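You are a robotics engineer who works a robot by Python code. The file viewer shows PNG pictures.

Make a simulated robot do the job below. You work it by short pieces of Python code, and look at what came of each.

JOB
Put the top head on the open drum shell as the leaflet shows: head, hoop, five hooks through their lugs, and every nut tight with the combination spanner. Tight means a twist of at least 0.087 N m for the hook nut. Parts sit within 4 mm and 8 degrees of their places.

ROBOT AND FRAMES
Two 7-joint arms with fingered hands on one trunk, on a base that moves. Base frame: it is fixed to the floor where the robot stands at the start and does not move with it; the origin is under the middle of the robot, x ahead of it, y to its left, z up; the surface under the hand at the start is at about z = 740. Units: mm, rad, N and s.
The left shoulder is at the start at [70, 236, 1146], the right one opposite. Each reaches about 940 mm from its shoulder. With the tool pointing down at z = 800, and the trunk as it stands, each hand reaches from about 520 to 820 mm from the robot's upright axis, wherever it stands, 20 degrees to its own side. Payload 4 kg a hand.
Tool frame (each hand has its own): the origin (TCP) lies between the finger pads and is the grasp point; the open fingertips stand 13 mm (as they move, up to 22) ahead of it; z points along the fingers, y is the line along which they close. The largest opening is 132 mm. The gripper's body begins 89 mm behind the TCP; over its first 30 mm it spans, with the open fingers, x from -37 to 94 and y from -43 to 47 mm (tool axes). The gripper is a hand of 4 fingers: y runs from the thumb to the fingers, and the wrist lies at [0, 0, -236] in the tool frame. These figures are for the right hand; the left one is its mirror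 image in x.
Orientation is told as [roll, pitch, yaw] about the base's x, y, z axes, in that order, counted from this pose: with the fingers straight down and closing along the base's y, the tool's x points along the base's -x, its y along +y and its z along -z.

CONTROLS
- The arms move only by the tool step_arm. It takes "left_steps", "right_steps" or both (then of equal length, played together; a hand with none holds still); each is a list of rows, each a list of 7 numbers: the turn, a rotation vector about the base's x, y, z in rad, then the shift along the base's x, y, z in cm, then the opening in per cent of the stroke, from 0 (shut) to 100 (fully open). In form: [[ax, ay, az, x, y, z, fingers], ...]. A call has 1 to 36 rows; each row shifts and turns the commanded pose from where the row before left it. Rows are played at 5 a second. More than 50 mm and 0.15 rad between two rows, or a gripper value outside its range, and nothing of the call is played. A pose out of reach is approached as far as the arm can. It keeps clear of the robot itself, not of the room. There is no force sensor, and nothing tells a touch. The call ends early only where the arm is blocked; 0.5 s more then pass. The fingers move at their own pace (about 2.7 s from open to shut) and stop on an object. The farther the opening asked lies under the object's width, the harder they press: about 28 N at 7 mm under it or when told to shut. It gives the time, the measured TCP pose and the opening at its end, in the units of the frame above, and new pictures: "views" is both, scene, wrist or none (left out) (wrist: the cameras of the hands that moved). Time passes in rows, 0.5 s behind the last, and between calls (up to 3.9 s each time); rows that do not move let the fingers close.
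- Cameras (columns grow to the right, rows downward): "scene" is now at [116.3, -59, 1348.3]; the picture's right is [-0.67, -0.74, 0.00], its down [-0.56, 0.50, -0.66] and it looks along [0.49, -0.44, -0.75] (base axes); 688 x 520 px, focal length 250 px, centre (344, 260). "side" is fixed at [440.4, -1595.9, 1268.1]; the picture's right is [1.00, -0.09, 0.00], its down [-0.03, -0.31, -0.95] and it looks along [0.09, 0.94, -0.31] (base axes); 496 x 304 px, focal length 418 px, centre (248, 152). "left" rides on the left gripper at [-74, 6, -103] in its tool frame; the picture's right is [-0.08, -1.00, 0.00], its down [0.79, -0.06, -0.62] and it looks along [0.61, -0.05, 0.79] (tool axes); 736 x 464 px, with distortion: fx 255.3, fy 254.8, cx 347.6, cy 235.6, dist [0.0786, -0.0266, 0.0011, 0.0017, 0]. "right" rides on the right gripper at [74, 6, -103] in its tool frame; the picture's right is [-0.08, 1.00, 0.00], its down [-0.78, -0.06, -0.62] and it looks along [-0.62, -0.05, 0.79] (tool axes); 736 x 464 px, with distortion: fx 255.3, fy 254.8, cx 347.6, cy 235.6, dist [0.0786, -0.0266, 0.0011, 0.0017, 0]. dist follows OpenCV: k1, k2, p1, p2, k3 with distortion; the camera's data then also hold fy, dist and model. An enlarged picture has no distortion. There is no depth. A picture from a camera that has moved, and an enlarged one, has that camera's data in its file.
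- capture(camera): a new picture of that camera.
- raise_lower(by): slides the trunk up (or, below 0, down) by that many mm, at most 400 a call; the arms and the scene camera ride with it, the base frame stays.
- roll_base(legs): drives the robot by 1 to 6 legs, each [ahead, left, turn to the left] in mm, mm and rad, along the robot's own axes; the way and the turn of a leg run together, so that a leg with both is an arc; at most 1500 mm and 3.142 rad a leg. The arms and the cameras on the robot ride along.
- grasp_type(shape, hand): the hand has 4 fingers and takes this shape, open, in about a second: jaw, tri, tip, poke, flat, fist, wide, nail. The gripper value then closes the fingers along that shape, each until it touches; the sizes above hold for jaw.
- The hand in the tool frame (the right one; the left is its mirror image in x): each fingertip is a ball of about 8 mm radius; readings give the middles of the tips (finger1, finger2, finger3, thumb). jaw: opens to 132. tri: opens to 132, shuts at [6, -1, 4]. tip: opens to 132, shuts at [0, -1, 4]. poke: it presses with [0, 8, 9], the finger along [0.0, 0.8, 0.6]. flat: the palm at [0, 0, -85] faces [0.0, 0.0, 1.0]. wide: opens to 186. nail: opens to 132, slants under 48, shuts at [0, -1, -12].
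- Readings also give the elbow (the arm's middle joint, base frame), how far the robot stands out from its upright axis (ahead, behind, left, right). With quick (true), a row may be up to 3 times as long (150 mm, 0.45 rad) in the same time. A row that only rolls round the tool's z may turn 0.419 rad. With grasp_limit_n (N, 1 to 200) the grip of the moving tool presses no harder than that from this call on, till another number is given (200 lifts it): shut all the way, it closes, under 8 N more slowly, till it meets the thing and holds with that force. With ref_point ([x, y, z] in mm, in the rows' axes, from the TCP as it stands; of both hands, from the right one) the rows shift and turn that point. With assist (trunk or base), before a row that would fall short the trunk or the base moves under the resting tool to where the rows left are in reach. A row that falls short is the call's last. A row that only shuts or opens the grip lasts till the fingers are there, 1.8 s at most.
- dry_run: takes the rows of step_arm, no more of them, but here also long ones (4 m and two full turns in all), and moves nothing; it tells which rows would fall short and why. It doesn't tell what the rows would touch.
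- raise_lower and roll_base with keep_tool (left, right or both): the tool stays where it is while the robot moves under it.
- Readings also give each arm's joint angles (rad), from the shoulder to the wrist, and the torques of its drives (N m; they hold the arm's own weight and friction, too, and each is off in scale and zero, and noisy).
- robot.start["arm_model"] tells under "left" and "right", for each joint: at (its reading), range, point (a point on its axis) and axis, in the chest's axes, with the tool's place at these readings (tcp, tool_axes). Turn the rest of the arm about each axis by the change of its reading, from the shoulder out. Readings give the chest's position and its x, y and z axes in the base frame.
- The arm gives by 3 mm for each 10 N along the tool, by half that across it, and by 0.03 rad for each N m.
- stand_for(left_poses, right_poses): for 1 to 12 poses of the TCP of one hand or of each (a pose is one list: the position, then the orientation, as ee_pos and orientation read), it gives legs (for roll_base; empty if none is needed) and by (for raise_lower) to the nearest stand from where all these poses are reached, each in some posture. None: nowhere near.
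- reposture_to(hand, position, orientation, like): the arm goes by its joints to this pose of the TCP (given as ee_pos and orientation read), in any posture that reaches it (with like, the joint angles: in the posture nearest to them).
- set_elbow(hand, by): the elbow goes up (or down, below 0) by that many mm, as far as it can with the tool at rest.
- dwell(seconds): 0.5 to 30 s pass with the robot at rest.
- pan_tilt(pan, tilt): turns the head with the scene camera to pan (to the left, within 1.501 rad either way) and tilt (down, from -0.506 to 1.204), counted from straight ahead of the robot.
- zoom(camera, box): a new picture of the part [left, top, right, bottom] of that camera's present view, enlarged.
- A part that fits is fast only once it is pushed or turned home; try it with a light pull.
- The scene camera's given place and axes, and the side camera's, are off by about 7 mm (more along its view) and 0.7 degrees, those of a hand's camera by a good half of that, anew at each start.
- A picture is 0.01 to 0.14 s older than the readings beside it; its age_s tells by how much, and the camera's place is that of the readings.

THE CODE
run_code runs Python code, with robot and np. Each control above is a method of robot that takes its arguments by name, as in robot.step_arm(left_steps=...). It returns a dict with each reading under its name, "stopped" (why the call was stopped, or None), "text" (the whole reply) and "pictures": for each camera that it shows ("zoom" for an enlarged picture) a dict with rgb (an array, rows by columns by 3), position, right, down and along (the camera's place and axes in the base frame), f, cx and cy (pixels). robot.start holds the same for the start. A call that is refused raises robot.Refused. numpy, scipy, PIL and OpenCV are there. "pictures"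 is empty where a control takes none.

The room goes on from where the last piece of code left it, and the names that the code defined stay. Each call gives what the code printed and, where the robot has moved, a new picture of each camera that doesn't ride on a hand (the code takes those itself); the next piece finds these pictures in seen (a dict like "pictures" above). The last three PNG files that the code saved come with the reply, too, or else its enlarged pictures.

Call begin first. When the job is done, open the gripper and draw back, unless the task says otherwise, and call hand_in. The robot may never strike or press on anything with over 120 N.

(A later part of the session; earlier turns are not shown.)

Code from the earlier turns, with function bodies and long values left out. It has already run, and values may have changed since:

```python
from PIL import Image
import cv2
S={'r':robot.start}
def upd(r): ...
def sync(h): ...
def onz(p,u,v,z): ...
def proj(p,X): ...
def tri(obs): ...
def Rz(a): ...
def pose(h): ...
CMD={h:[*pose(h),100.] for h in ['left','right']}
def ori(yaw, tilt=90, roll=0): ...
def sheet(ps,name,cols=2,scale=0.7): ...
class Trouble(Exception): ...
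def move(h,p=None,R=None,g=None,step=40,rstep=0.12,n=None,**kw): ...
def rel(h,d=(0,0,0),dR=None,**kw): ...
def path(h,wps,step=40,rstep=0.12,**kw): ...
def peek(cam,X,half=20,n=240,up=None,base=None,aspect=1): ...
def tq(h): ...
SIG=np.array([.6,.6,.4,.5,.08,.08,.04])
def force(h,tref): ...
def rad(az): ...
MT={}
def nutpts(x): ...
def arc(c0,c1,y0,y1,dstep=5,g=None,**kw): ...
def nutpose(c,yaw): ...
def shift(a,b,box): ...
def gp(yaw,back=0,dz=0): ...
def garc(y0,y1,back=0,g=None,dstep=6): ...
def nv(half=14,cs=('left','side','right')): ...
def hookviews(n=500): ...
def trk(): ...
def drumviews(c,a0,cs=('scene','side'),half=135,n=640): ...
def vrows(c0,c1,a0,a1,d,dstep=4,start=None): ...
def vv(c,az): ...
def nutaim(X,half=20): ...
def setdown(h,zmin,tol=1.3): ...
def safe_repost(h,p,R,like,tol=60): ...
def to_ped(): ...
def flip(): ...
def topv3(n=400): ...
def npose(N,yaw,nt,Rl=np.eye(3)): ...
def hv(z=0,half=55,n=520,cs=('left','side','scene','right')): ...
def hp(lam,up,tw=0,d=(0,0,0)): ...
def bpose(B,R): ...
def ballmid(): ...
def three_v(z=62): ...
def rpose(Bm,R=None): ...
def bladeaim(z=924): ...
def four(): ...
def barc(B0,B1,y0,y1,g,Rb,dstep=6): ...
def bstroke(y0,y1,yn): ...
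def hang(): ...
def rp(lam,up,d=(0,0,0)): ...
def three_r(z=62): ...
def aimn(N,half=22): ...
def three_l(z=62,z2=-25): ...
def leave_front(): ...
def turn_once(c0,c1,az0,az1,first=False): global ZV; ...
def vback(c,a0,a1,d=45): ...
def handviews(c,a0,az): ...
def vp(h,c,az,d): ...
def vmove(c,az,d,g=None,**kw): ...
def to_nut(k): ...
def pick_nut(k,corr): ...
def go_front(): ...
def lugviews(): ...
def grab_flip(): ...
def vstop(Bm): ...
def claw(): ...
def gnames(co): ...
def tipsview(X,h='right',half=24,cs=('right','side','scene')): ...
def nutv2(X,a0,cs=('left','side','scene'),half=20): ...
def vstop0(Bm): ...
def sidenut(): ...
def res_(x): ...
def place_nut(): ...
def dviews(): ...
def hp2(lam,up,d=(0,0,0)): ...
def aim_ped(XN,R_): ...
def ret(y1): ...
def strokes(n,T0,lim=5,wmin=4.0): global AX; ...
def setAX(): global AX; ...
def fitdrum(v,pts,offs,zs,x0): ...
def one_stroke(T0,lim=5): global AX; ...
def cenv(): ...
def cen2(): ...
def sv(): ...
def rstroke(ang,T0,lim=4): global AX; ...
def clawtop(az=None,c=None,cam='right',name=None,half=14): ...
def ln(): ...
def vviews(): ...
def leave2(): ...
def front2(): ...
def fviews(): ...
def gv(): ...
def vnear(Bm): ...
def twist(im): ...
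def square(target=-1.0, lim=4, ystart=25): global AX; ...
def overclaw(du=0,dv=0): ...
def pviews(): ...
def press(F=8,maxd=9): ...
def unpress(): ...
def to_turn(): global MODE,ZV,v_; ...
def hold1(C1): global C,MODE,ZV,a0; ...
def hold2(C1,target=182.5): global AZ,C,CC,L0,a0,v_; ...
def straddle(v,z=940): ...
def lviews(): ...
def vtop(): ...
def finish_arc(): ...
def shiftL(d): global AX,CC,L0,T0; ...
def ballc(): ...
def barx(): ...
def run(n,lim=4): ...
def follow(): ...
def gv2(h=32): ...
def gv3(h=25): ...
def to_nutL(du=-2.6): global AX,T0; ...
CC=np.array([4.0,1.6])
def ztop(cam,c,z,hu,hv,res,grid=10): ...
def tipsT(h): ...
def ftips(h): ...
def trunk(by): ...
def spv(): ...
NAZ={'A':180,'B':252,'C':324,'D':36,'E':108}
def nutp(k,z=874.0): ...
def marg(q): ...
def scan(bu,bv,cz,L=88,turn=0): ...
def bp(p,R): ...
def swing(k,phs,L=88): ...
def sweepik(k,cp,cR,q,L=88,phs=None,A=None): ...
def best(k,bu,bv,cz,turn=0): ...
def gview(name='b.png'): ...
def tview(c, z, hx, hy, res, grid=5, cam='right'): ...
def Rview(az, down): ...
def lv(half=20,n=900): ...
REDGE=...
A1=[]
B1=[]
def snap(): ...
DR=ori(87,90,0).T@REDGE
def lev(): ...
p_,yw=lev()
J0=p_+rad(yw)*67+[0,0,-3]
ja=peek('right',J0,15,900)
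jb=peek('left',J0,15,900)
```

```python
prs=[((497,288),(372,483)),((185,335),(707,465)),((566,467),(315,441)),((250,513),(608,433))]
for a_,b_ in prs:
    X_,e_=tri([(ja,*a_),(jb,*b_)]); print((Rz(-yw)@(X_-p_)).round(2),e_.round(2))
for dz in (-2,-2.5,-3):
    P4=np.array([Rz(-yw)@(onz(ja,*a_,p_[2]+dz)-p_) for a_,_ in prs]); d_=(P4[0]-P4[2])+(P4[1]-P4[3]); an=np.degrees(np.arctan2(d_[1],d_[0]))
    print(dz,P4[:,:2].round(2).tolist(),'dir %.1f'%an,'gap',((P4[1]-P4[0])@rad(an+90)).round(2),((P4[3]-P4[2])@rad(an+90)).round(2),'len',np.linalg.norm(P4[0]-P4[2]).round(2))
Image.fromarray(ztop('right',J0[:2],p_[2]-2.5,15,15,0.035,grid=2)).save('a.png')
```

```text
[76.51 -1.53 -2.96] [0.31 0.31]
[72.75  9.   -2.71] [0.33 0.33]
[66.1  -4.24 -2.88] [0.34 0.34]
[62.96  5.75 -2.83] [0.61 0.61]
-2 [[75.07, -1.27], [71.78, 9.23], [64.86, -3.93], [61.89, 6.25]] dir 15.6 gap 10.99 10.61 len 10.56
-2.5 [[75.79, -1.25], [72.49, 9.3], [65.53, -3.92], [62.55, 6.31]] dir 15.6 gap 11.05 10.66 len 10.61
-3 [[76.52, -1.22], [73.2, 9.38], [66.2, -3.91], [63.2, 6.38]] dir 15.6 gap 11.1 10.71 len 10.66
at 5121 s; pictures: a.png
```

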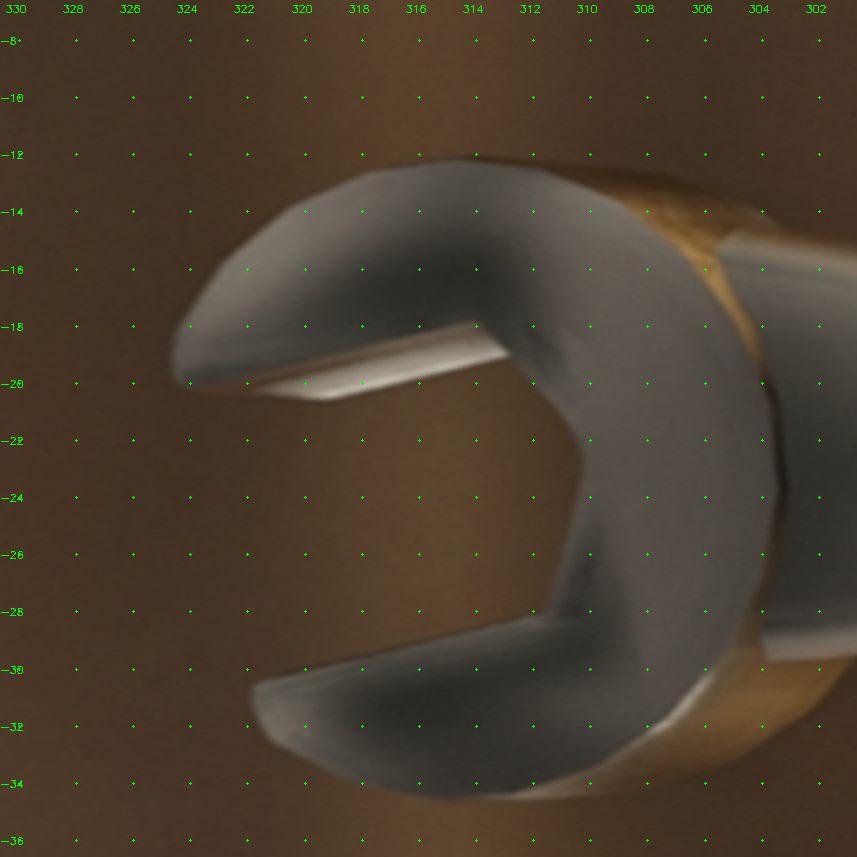

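```python
JC=np.array([68.5,2.3,-5.0]); JA=15.6
def spose(N,th,d=0,lat=0,dz=0):
    yw=th-JA; return np.array(N,float)-d*rad(th)+lat*rad(th+90)+[0,0,dz]-Rz(yw)@JC, ori(yw,90,0)@DR
def jawnow():
    p_,yw=lev(); return p_+Rz(yw)@JC,yw+JA
def lcam(cp_,az,down=28):
    R_=Rview(az,down); return np.array(cp_,float)-R_@[-74,6,-103],R_
NE=nutp('E',874.3); print(NE)
sync('left'); rel('left',[-30,25,25],step=20,q=True)
move('left',*lcam([-235,300,812],316),step=20,rstep=0.1)
sync('right'); move('right',[-28,245,880],step=15,q=True)
th0=95+180+JA-360
pt,Rt=spose(NE,th0,45); print(pt)
move('right',None,ori(0,90,0)@DR,rstep=0.1); move('right',pt+[0,15,0],ori(-60,90,0)@DR,rstep=0.1)
sheet([peek('left',NE,40,640),peek('right',NE,40,640),cv2.resize(tview([-60,0],3,22,22,0.07),(640,640))],'a.png',3,1)
```

```text
[-28.849 102.697 874.3  ]
left pos [-143.5  218.   830.1] rpy [ -0.7  61.9 135.6] w 90.7 | err [-3.1  1.   1.1] [ 0.3 -0.2  0.2] g 70 q [-0.43  0.49 -0.58  1.97 -0.1  -0.25 -1.46] t 5124.3
[-52.943 212.859 879.3  ]
right pos [-30.  244.5 880.8] rpy [5.1 0.1 0.1] w 6.4 | err [-2.  -0.5  0.8] [0.1 0.1 0.1] g 0 q [ 1.34  0.12 -1.75  1.42 -1.25 -0.18  1.28] t 5129.7
right pos [-55.  229.1 879.1] rpy [  4.8  -0.1 -59.7] w 6.4 | err [-2.1  1.2 -0.2] [-0.2  0.1  0.3] g 0 q [ 1.34  0.14 -1.78  1.58 -1.27 -0.3   2.47] t 5132.3
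at 5132 s; pictures: scene, side, a.png
```

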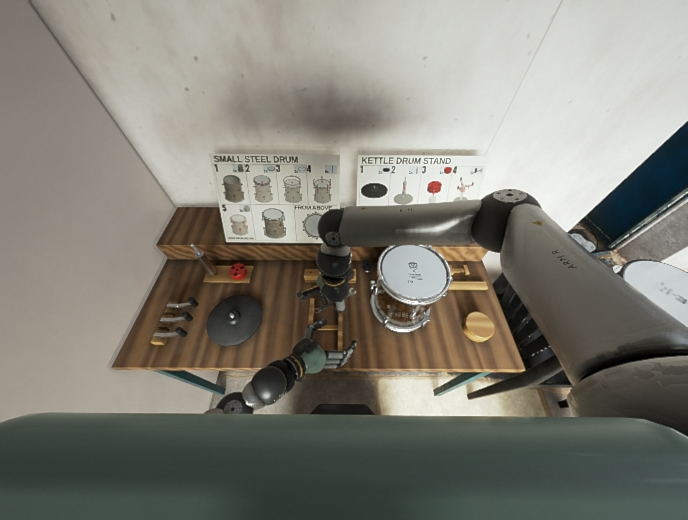

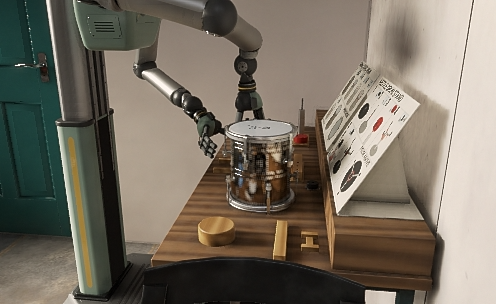

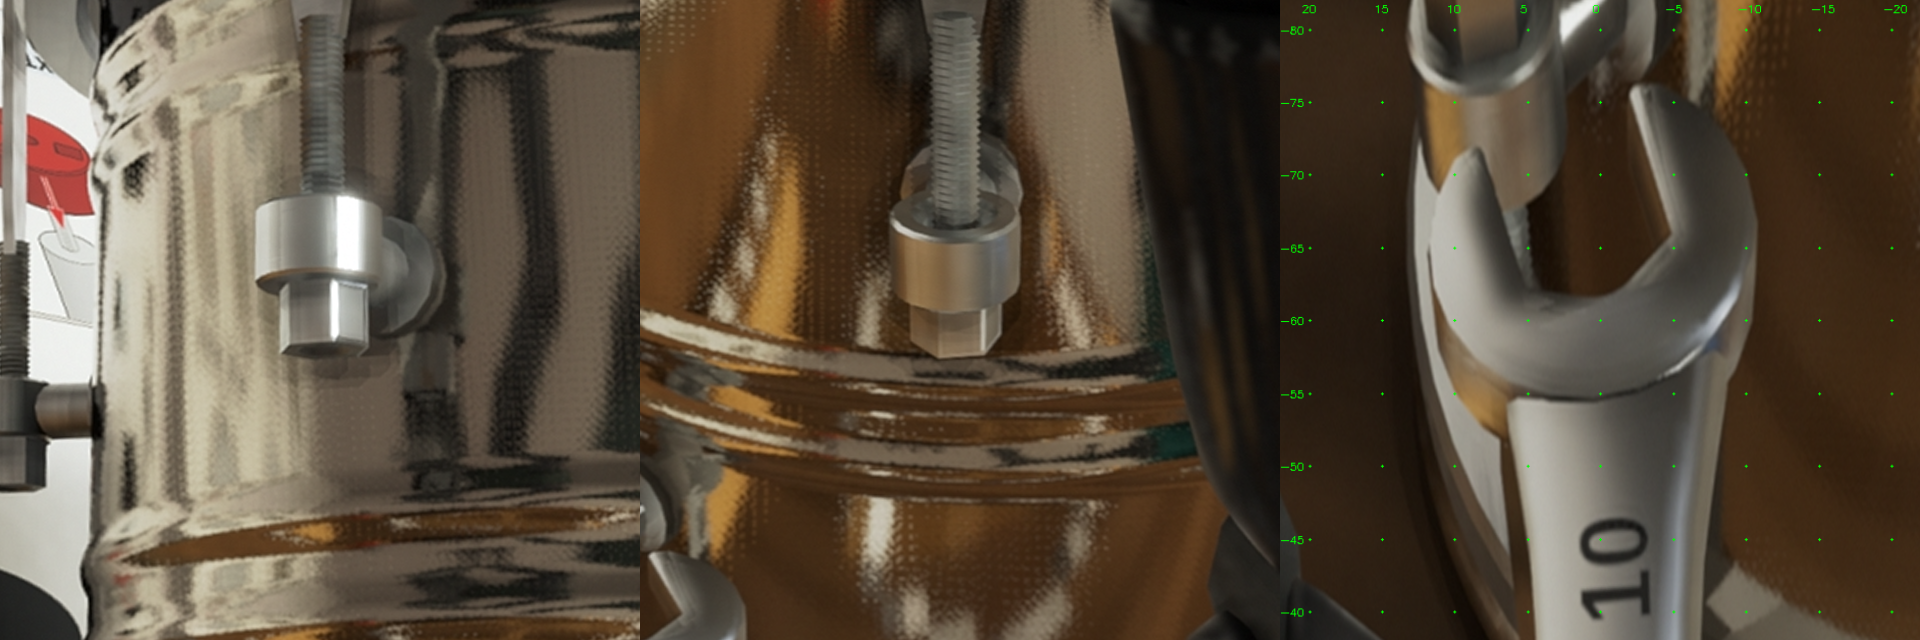

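```python
def camaz(cam,N):
    p_,R_=pose(cam); c_=p_+R_@MT[cam][0]; d_=c_-N; return np.degrees(np.arctan2(d_[1],d_[0]))%360
print(camaz('right',NE),camaz('left',NE))
def hexpts(N,a,z):  # corners, one pointing to azimuth a
    return np.array([np.r_[N[:2],z]+rad(a+60*k)*5.774 for k in range(6)])
JP=np.array([[76.3,-1.23],[73.0,9.36],[66.0,-3.91],[63.0,6.36]])
def jawpts(top=True):
    p_,yw=lev(); return np.array([p_+Rz(yw)@[a,b,-2.85 if top else -7.05] for a,b in JP])
def mark(v,pts,col,im=None):
    im=v['rgb'].copy() if im is None else im
    for u_,w_ in proj(v,np.atleast_2d(pts)): cv2.circle(im,(int(round(u_)),int(round(w_))),2,col,-1)
    return im
VW={}
def nview(N,hexa,cam2='left',half=17,n=850,name='a.png',off=4,extra=()):
    J_,th_=jawnow(); c_=np.array(N)+0.4*(J_-N)+[0,0,2]; ims=[]
    for cam in ('right',cam2):
        v=peek(cam,c_,half,n); VW[cam]=v; im=mark(v,hexpts(N,hexa,870.6),(0,255,0)); im=mark(v,jawpts(True),(255,0,255),im)
        if cam!='right': im=mark(v,jawpts(False),(255,0,0),im)
        ims.append(im)
    sheet(ims+list(extra),name,2,1)
    d_=Rz(-th_)@(J_-N); print('jaw rel nut: along %.1f lat %.1f dz %.1f  jaw az %.1f hex %.1f'%(*d_,(th_+180)%360,hexa))
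HX=camaz('right',NE)-18.5+60; TH_=HX+180
move('right',*spose(NE,TH_,35),step=15,rstep=0.1,q=True); sync('right'); move('right',*spose(NE,TH_,16),step=7)
nview(NE,HX)
```

```text
110.21739277157306 136.24966299099097
right pos [-93.8 156.4 879. ] rpy [  4.9   0.1 -43.8] w 6.4 | err [ 0.1  0.3 -0.3] [-0.   0.1  0.1] g 0 q [ 1.36  0.37 -1.84  1.86 -1.22 -0.34  2.23] t 5135.7
jaw rel nut: along -16.0 lat 0.4 dz -0.3  jaw az 151.8 hex 151.7
at 5136 s; pictures: scene, side, a.png
```

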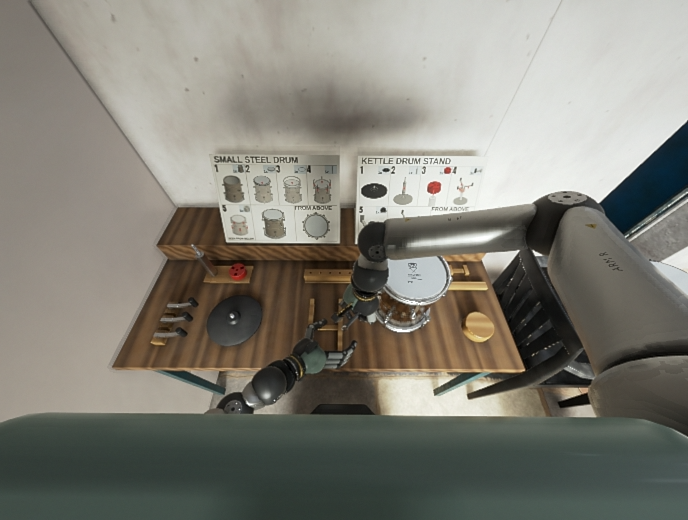

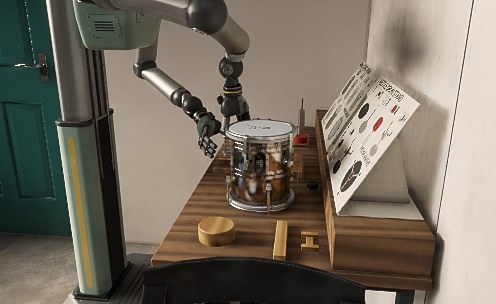

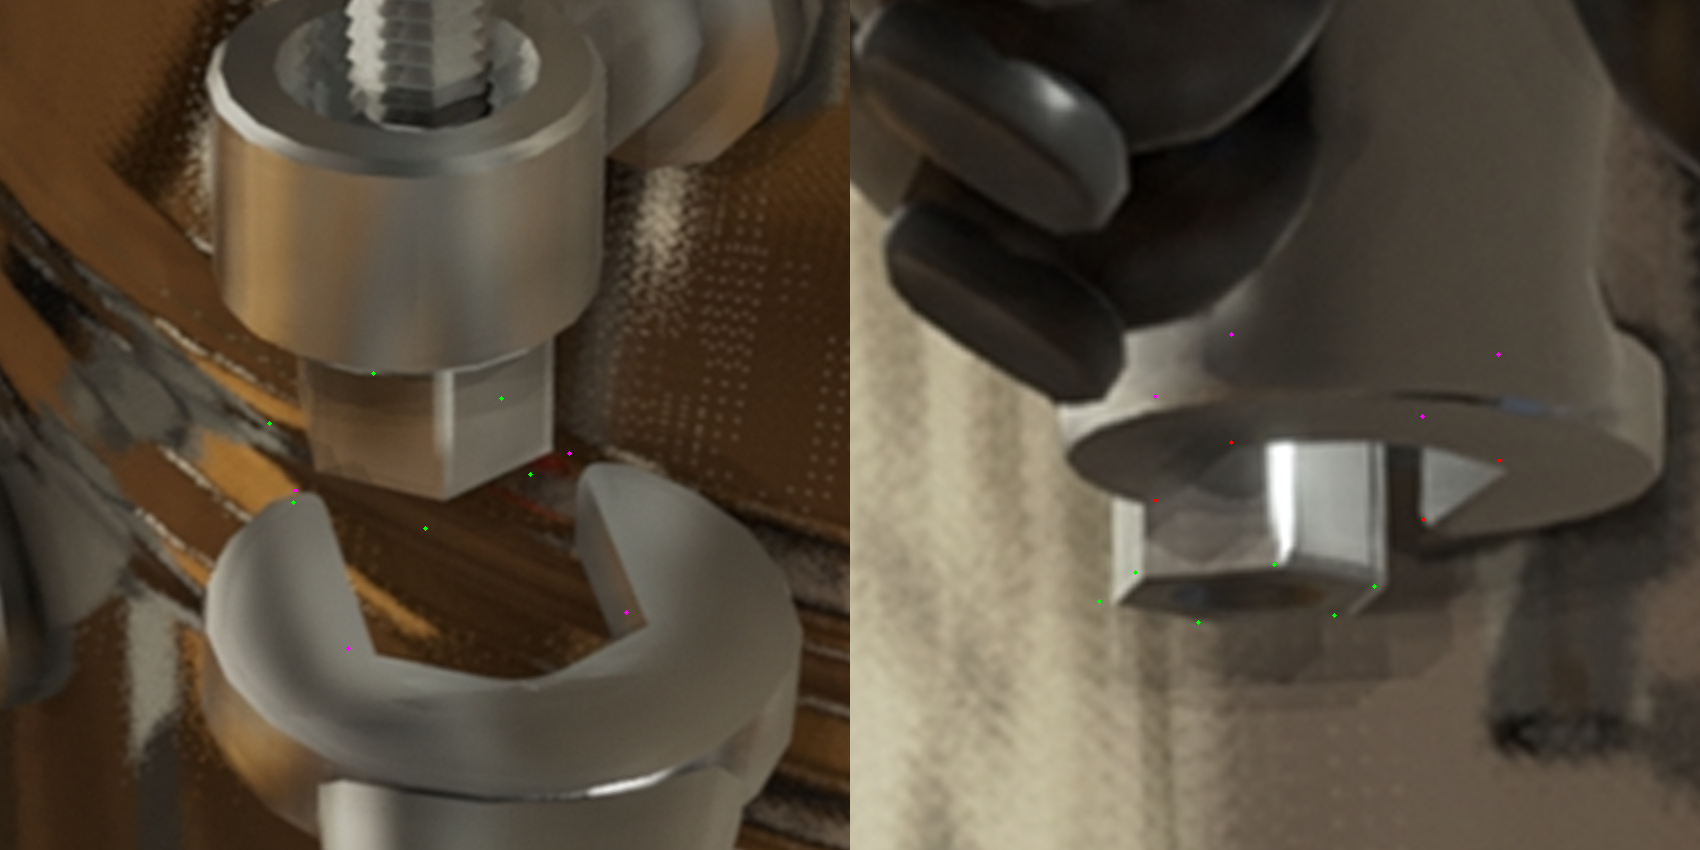

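```python
def fixN(N,dn,dj,hexa,dzn=0):
    global JP,JC
    v=VW['right']; p_,yw=lev()
    a=np.r_[N[:2],870.6]+rad(camaz('right',N))*5; u_,w_=proj(v,a[None])[0]; dN=onz(v,u_+dn[0],w_+dn[1],870.6+dzn)-a
    b=jawpts().mean(0); u_,w_=proj(v,b[None])[0]; dJ=Rz(-yw)@(onz(v,u_+dj[0],w_+dj[1],b[2])-b)
    JP=JP+dJ[:2]; JC=JC+np.r_[dJ[:2],0]
    N2=N+dN; J_,th_=jawnow(); print('dN',dN.round(1),'dJ',dJ.round(1),'-> jaw rel nut',(Rz(-th_)@(J_-N2)).round(1)); return N2
def goto(N,th,d,lat=0,dz=0,**kw):
    # relative move from the measured pose, so that the standing offset of the command drops out
    pt,Rt=spose(N,th,d,lat,dz); p_,R_=pose('right'); return move('right',CMD['right'][0]+pt-p_,Rt@R_.T@CMD['right'][1],q=True,**kw)
def slide(th,d,n): rel('right',rad(th)*d,n=n,q=True)
NE=fixN(NE,(21,-28),(22,10),HX)
t1_=tq('right'); goto(NE,TH_,12,dz=0.5,n=2); slide(TH_,4,3); print(force('right',t1_).round(1)); nview(NE,HX,name='a.png')
slide(TH_,7.5,5); print(force('right',t1_).round(1)); nview(NE,HX,name='b.png')
```

```text
dN [ 1.  -1.9  0. ] dJ [-0.6 -0.9  0. ] -> jaw rel nut [-18.6   1.   -0.3]
[-1.5 -0.6  2. ]
jaw rel nut: along -9.1 lat 0.6 dz 0.1  jaw az 151.7 hex 151.7
[-1.  -0.  -0.7]
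jaw rel nut: along -0.9 lat -0.8 dz -1.4  jaw az 151.7 hex 151.7
at 5139 s; pictures: scene, side, a.png, b.png
```

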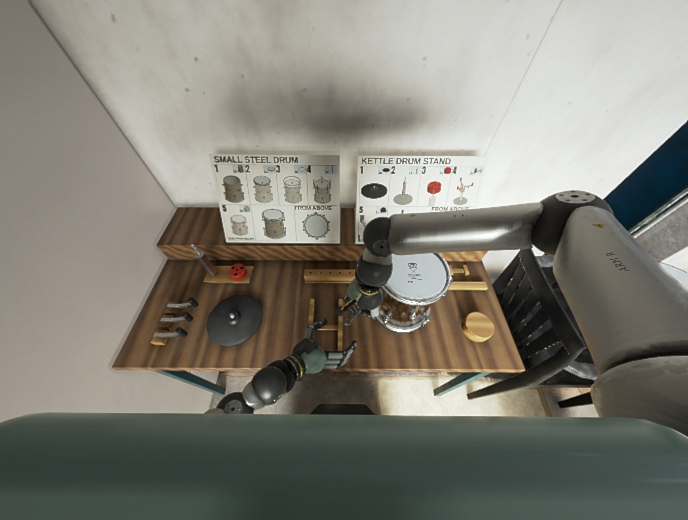

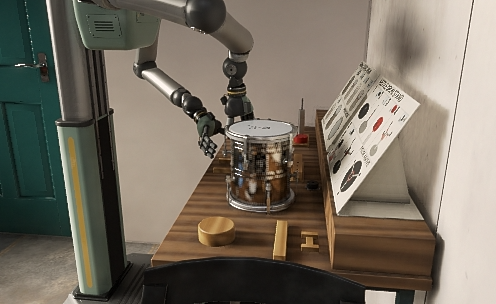

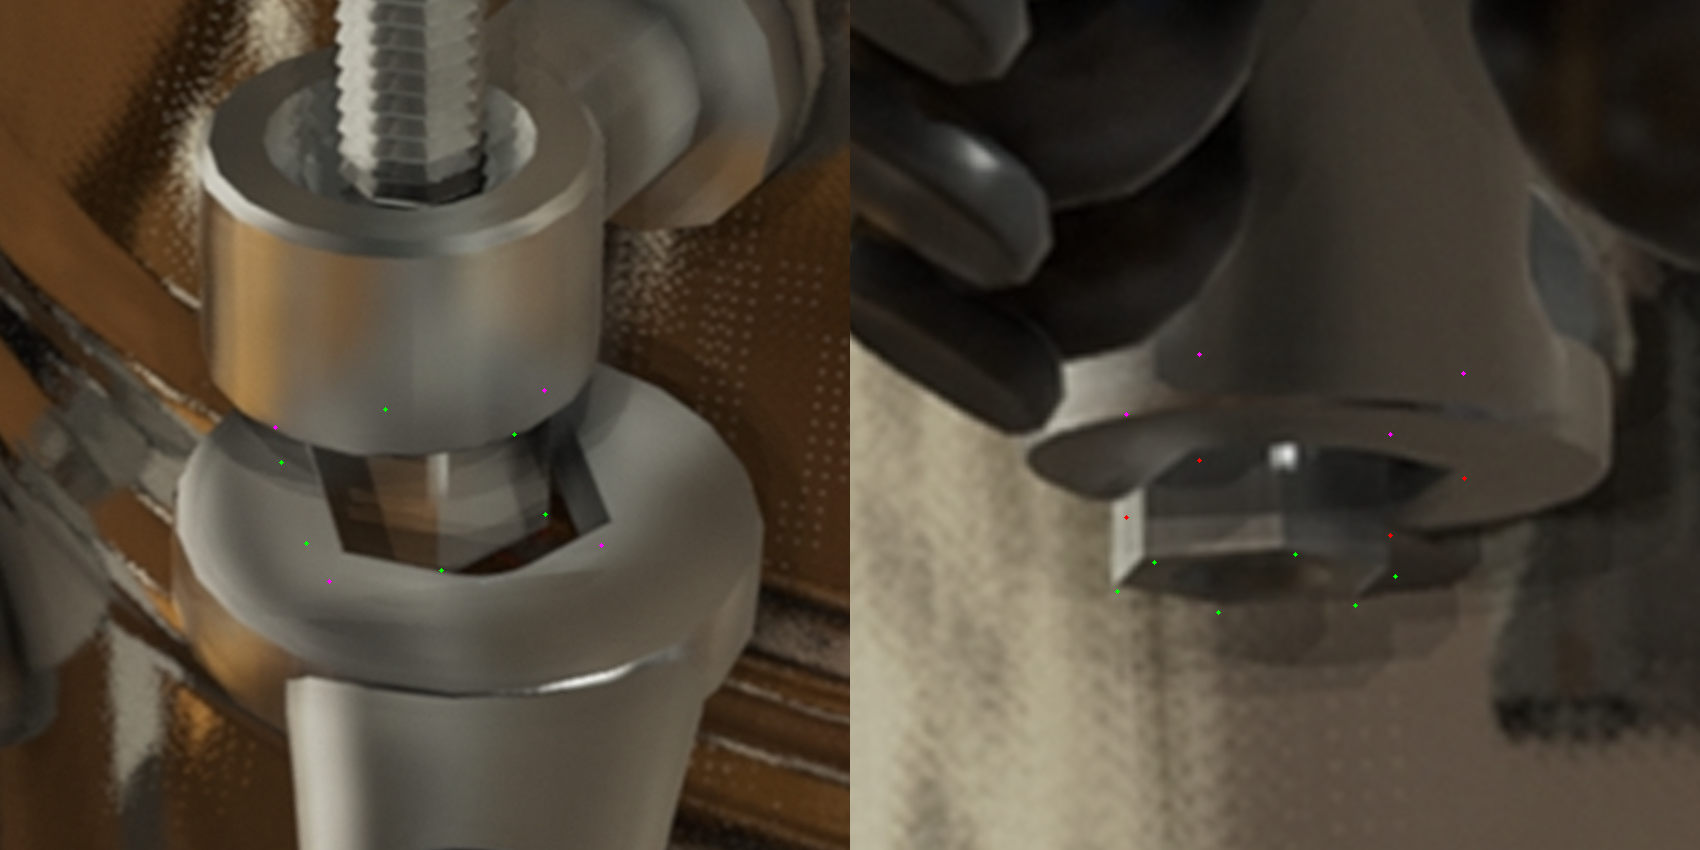

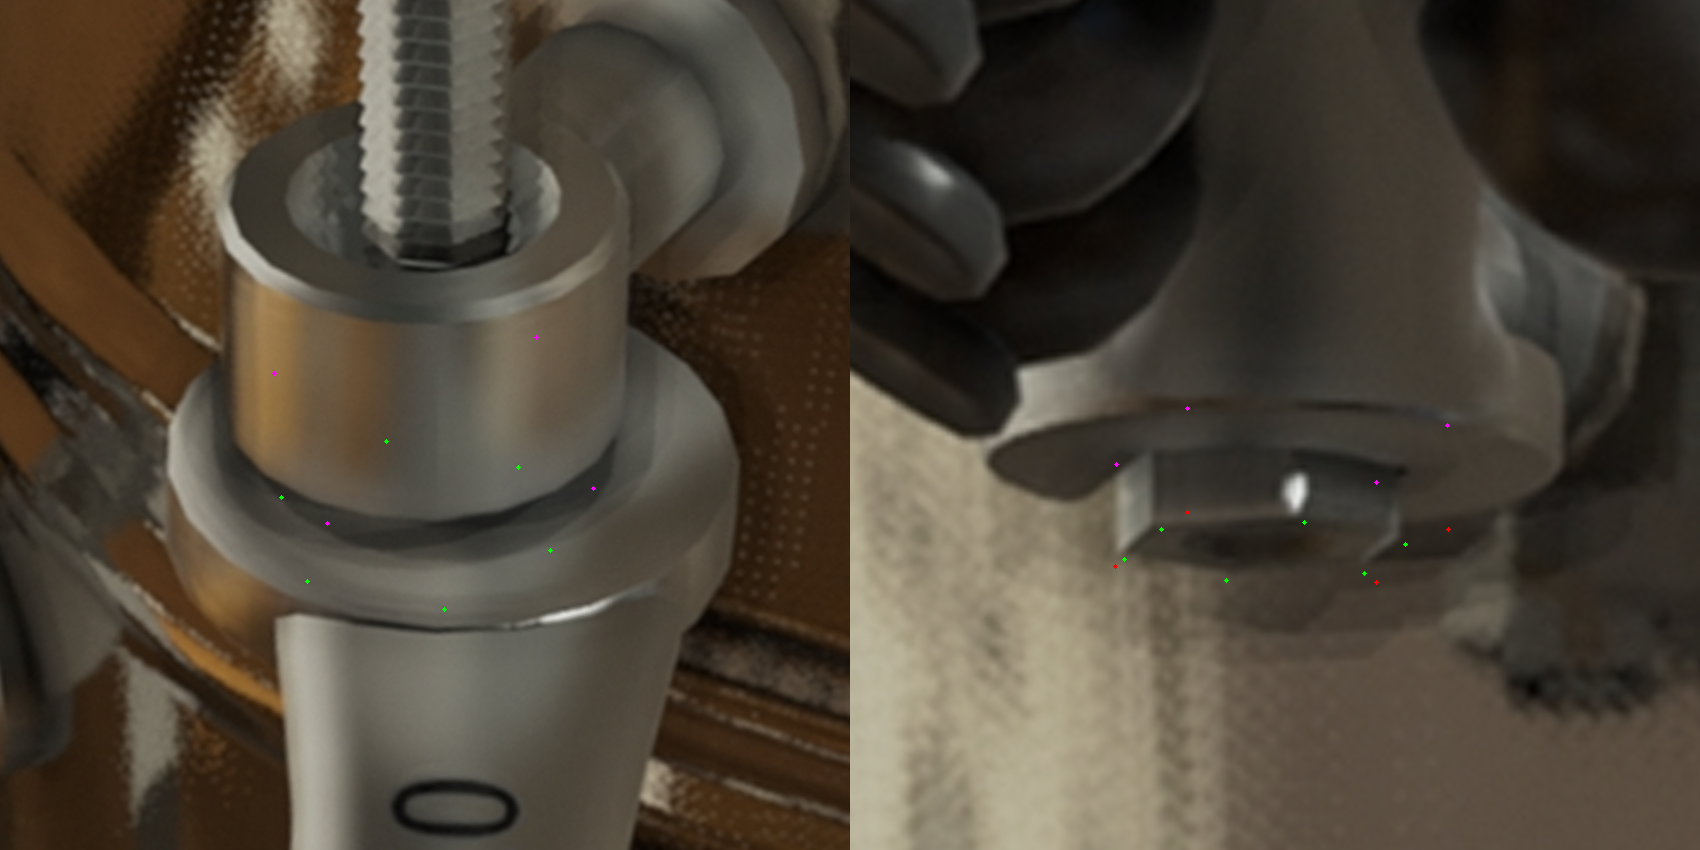

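```python
def sidepatch():
    return [peek('side',X_,22,220)['rgb'] for X_ in (nutp('A',882),np.r_[CC,826]+rad(216)*106.3,nutp('B',882),np.r_[CC,826]+rad(288)*106.3)]
def pshift(a,b,m=45):
    ga=cv2.cvtColor(a,cv2.COLOR_RGB2GRAY);gb=cv2.cvtColor(b,cv2.COLOR_RGB2GRAY); t=ga[m+10:-m-10,m+15:-m-15]
    r=cv2.matchTemplate(gb,t,cv2.TM_CCOEFF_NORMED); j,i=np.unravel_index(r.argmax(),r.shape); return (i-m-15)/5,(j-m-10)/5,r.max()
def dmove(ref):
    now=sidepatch(); return ' '.join('(%.1f,%.1f|%.2f)'%pshift(a,b) for a,b in zip(ref,now))
def pivot(dang,n=None,depth=0.5):
    p0,R0_=CMD['right'][0].copy(),CMD['right'][1].copy(); x_=-(R0_@DR.T)[:,0]; yw=np.degrees(np.arctan2(x_[1],x_[0])); X_=p0+Rz(yw)@JC+rad(yw+JA)*depth
    n=max(1,int(np.ceil(abs(dang)/3))) if n is None else n
    path('right',[(X_+Rz(dang*(i+1)/n)@(p0-X_),Rz(dang*(i+1)/n)@R0_,None,1) for i in range(n)],q=True)
def clawv(k,cam='scene',half=16,n=425): return peek(cam,np.r_[CC,960]+rad(NAZ[k])*100,half,n)['rgb']
SREF=sidepatch(); C0=clawv('E','left'); t1_=tq('right'); print(SIG)
for i in range(3):
    pivot(6); print('yaw %.1f'%lev()[1],'dtq',(tq('right')-t1_).round(2),dmove(SREF))
nview(NE,HX+12); sheet([C0,clawv('E','left'),clawv('E')],'b.png',3,1)
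```

```text
[0.6  0.6  0.4  0.5  0.08 0.08 0.04]
yaw -38.0 dtq [-0.09 -0.31 -0.3  -0.64 -0.01  0.03  0.08] (0.0,0.0|1.00) (0.0,0.0|1.00) (0.0,0.0|1.00) (0.0,0.0|1.00)
yaw -31.9 dtq [-0.05 -1.28  0.03 -0.36 -0.15  0.24  0.18] (0.0,0.0|0.99) (0.0,0.0|1.00) (0.0,0.0|1.00) (0.0,0.0|1.00)
yaw -25.9 dtq [-0.52  0.12 -0.73 -0.57  0.09  0.22  0.07] (0.0,0.0|0.98) (0.0,0.0|1.00) (0.0,0.0|1.00) (0.0,0.0|1.00)
jaw rel nut: along -2.8 lat -0.1 dz 1.1  jaw az 169.7 hex 163.7
at 5141 s; pictures: scene, side, a.png, b.png
```

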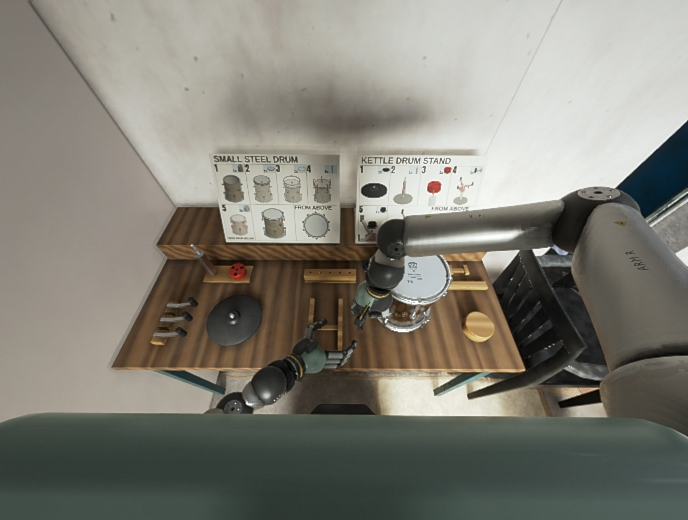

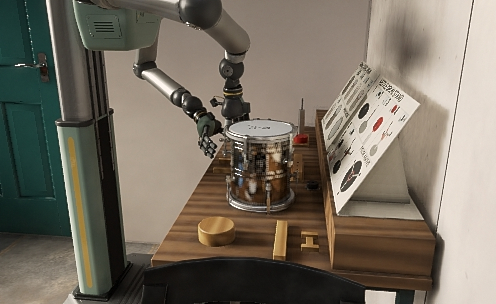

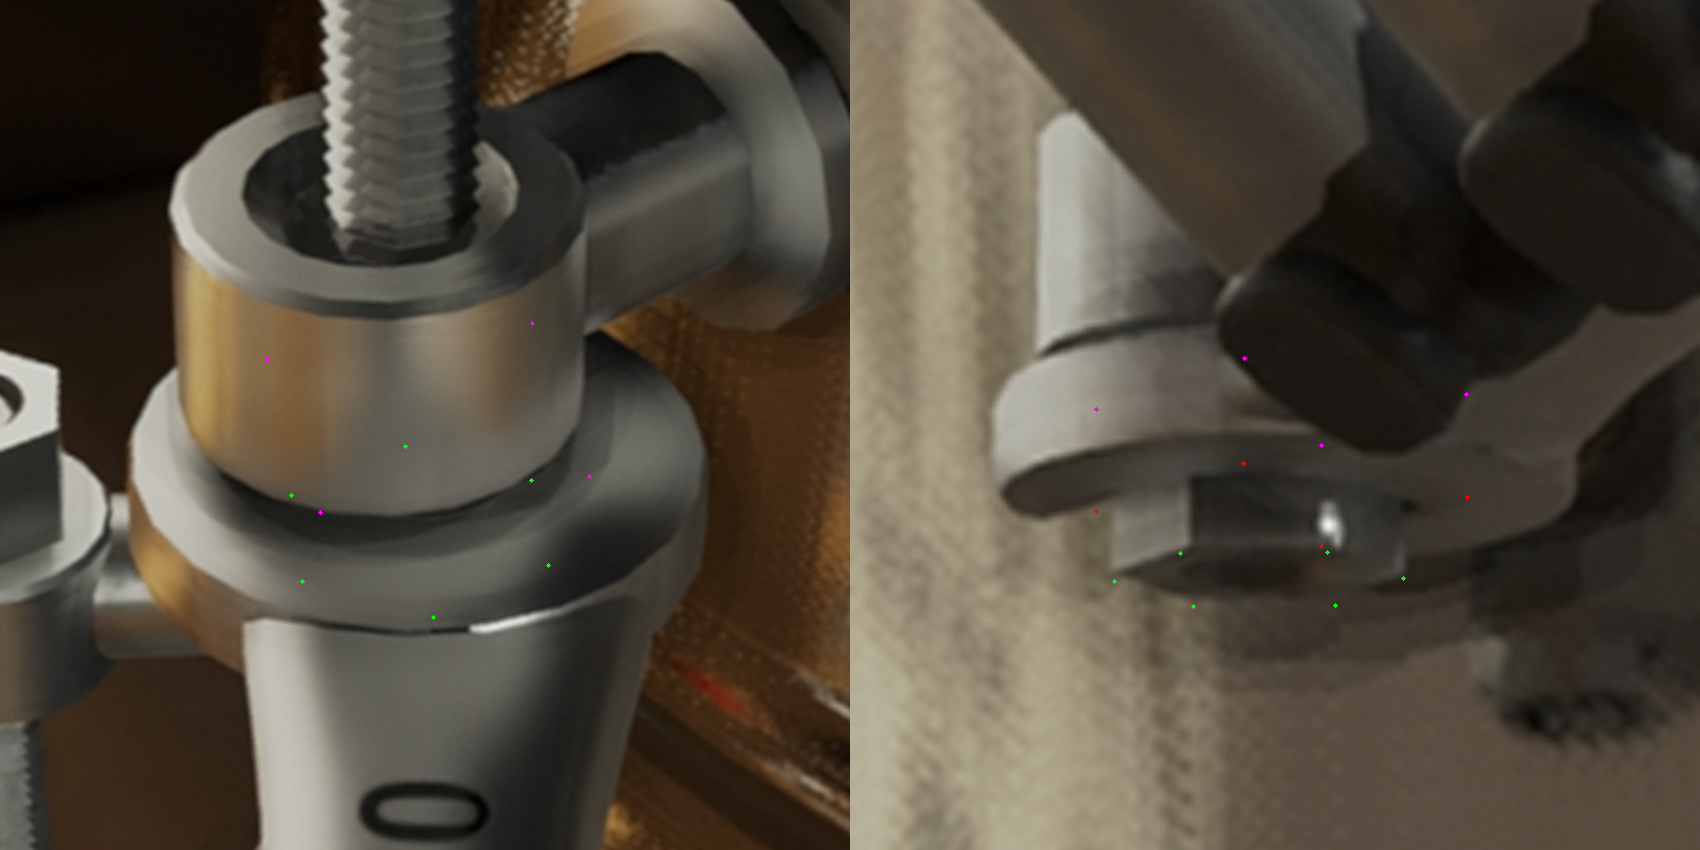

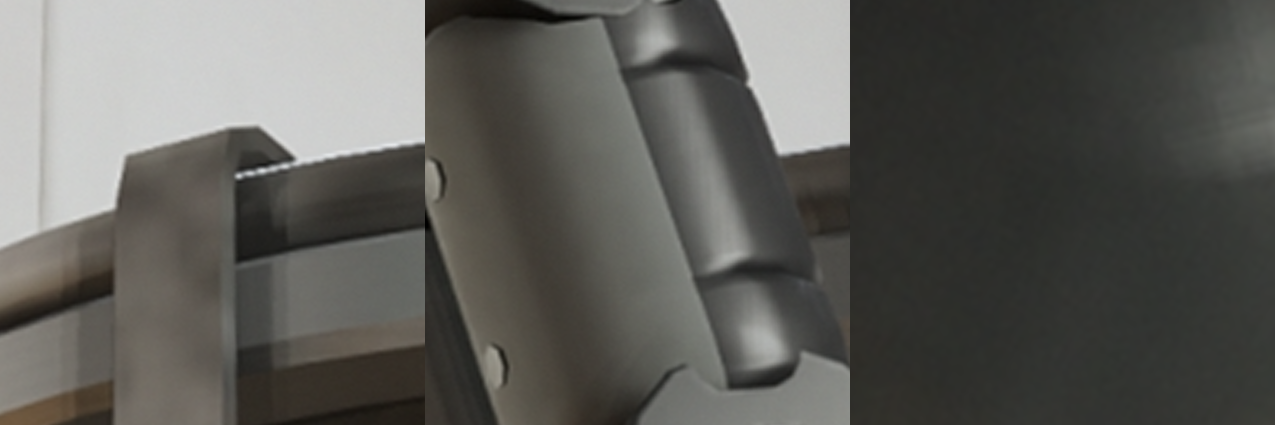

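```python
def cmdth():
    x_=-(CMD['right'][1]@DR.T)[:,0]; return np.degrees(np.arctan2(x_[1],x_[0]))+JA
def out(back=2.5,d=17):
    pivot(-back,n=1); th_=cmdth(); path('right',[(CMD['right'][0]-rad(th_)*d*0.55,None,None,4),(CMD['right'][0]-rad(th_)*d,None,None,2)],q=True)
def around(N,th1,d=16,dz=0,dstep=7.5):
    J_,th_=jawnow(); dth=(th1-th_+180)%360-180; n=max(1,int(np.ceil(abs(dth)/dstep))); sync('right')
    d0=np.linalg.norm((J_-N)[:2]); path('right',[(*spose(N,th_+dth*(i+1)/n,max(d,d0+(d-d0)*(i+1)/n) if d0>d else d,0,dz),None,1) for i in range(n)])
out(); HX=107.8; TH_=HX+180
c1=clawv('E','left')
try: around(NE,TH_)
except Trouble as ex_: print(ex_)
nview(NE,HX); sheet([C0,clawv('E','left'),clawv('E')],'b.png',3,1); print(dmove(SREF))
```

```text
right pos [-36.5 186.  879.8] rpy [  5.1  -0.3 -87.8] w 6.7 | err [0.2 2.2 0.5] [-0.3 -0.1 -0. ] g 0 q [ 1.32  0.23 -1.74  1.59 -1.33 -0.34  2.88] t 5145.7
jaw rel nut: along -18.0 lat 0.9 dz 0.5  jaw az 107.8 hex 107.8
(0.0,0.0|0.95) (0.0,0.0|0.98) (0.0,0.0|0.99) (0.0,0.0|0.99)
at 5146 s; pictures: scene, side, a.png, b.png
```

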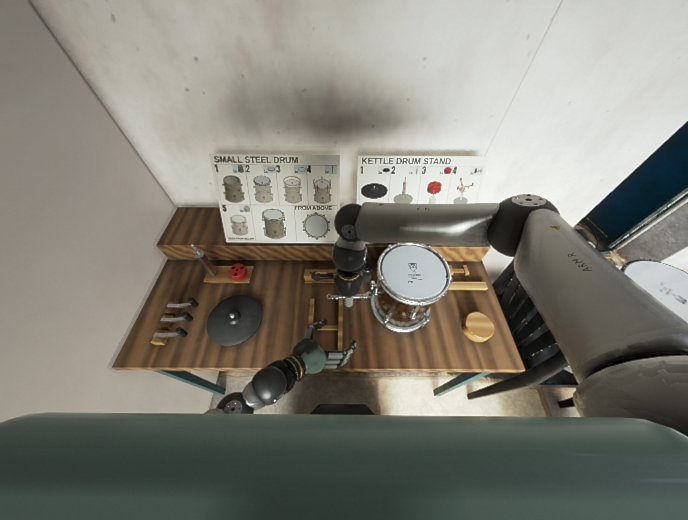

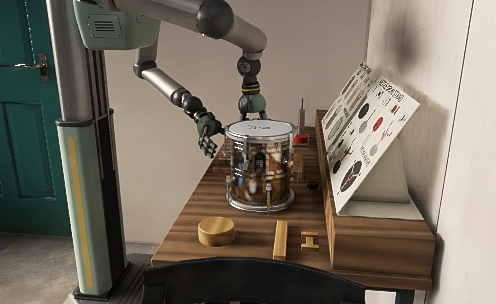

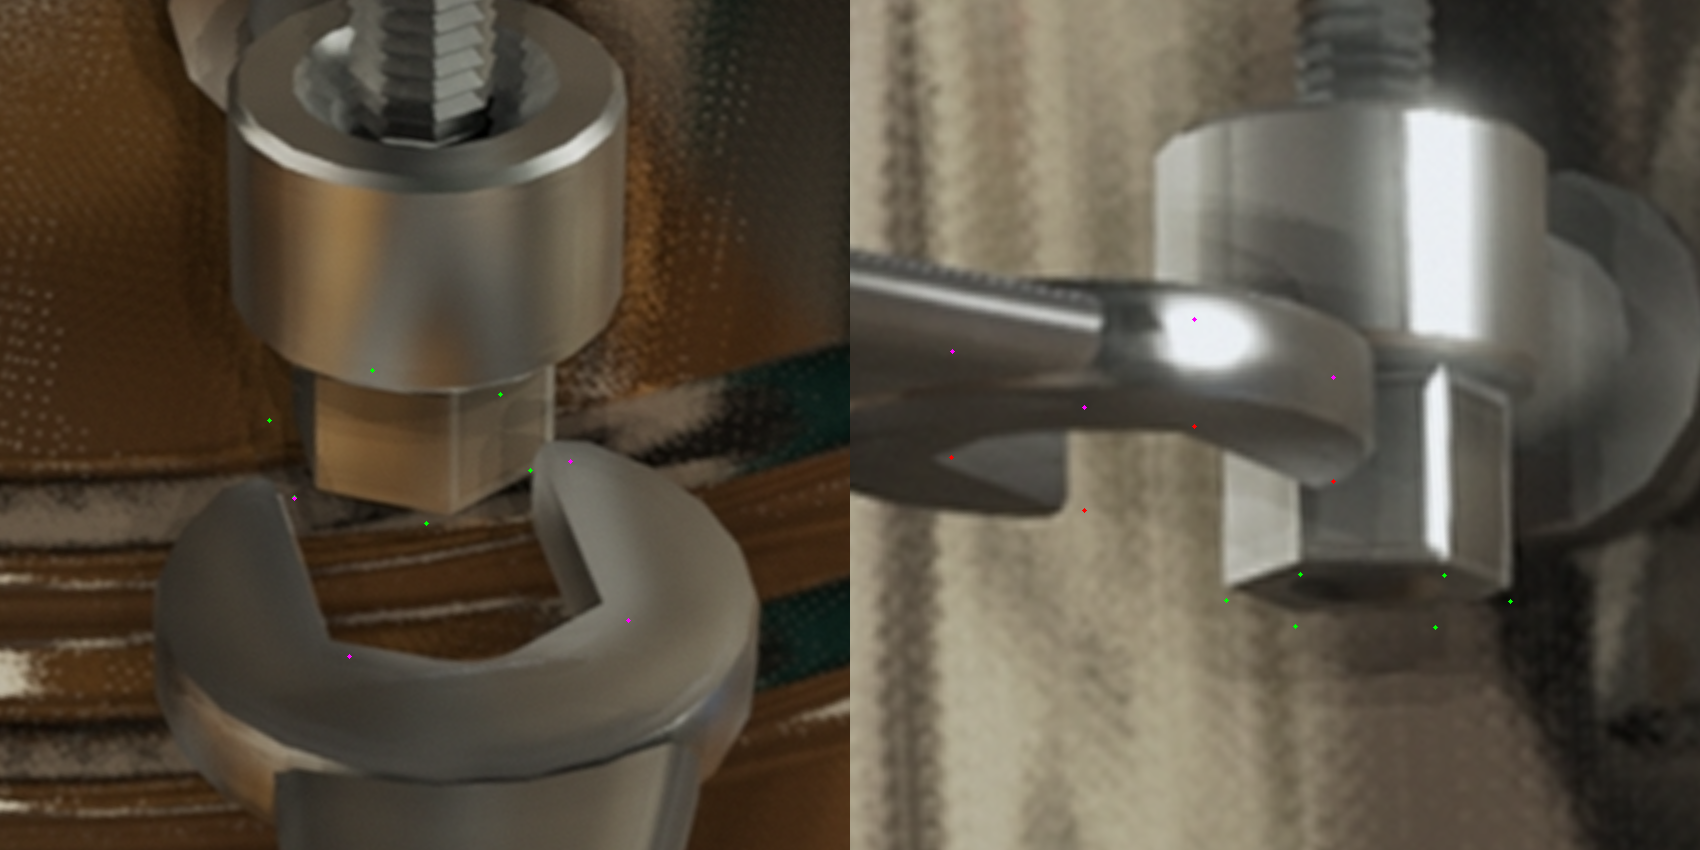

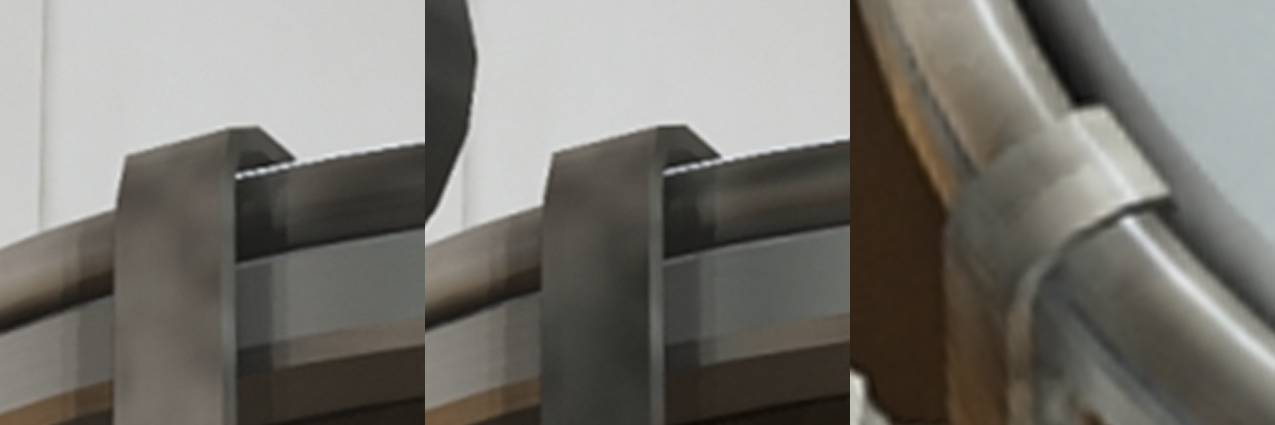

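```python
NE=fixN(NE,(25,-9),(-22,-18),HX)
def engage(N,th,dz=0.0,depth=0.5):
    goto(N,th,13,dz=dz,n=2); slide(th,13-depth,7)
engage(NE,TH_); nview(NE,HX,name='a.png')
t1_=tq('right'); cl=[clawv('E','left',n=380)]
for i in range(4):
    pivot(7.5); print('yaw %.1f'%lev()[1],'dtq',(tq('right')-t1_).round(2),dmove(SREF)); cl.append(clawv('E','left',n=380))
nview(NE,HX+28,name='b.png'); sheet(cl,'c.png',5,1)
```

```text
dN [-1.  -0.7  0. ] dJ [1.1 0.9 0. ] -> jaw rel nut [-17.1   2.6   0.5]
jaw rel nut: along 0.1 lat -1.4 dz -0.7  jaw az 108.0 hex 107.8
yaw -80.4 dtq [ 0.37  0.05 -0.18 -0.24  0.11  0.18 -0.08] (0.0,0.0|0.96) (0.0,0.0|0.98) (0.0,0.0|1.00) (0.0,0.0|1.00)
yaw -73.0 dtq [-0.41  0.33 -0.52  0.21  0.08  0.03 -0.03] (0.0,0.0|0.95) (0.0,0.0|0.98) (0.0,0.0|1.00) (0.0,0.0|1.00)
yaw -65.2 dtq [-1.11 -0.21  0.04 -0.09  0.14  0.22  0.09] (0.0,0.0|0.96) (0.0,0.0|0.99) (0.0,0.0|0.99) (0.0,0.0|1.00)
yaw -57.7 dtq [-0.04  0.09 -0.41  0.48  0.22  0.08  0.03] (0.0,0.0|0.95) (0.0,0.0|1.00) (0.0,0.0|1.00) (0.0,0.0|1.00)
jaw rel nut: along -0.1 lat -0.8 dz -0.5  jaw az 137.9 hex 135.8
at 5153 s; pictures: scene, side, a.png, b.png, c.png
```

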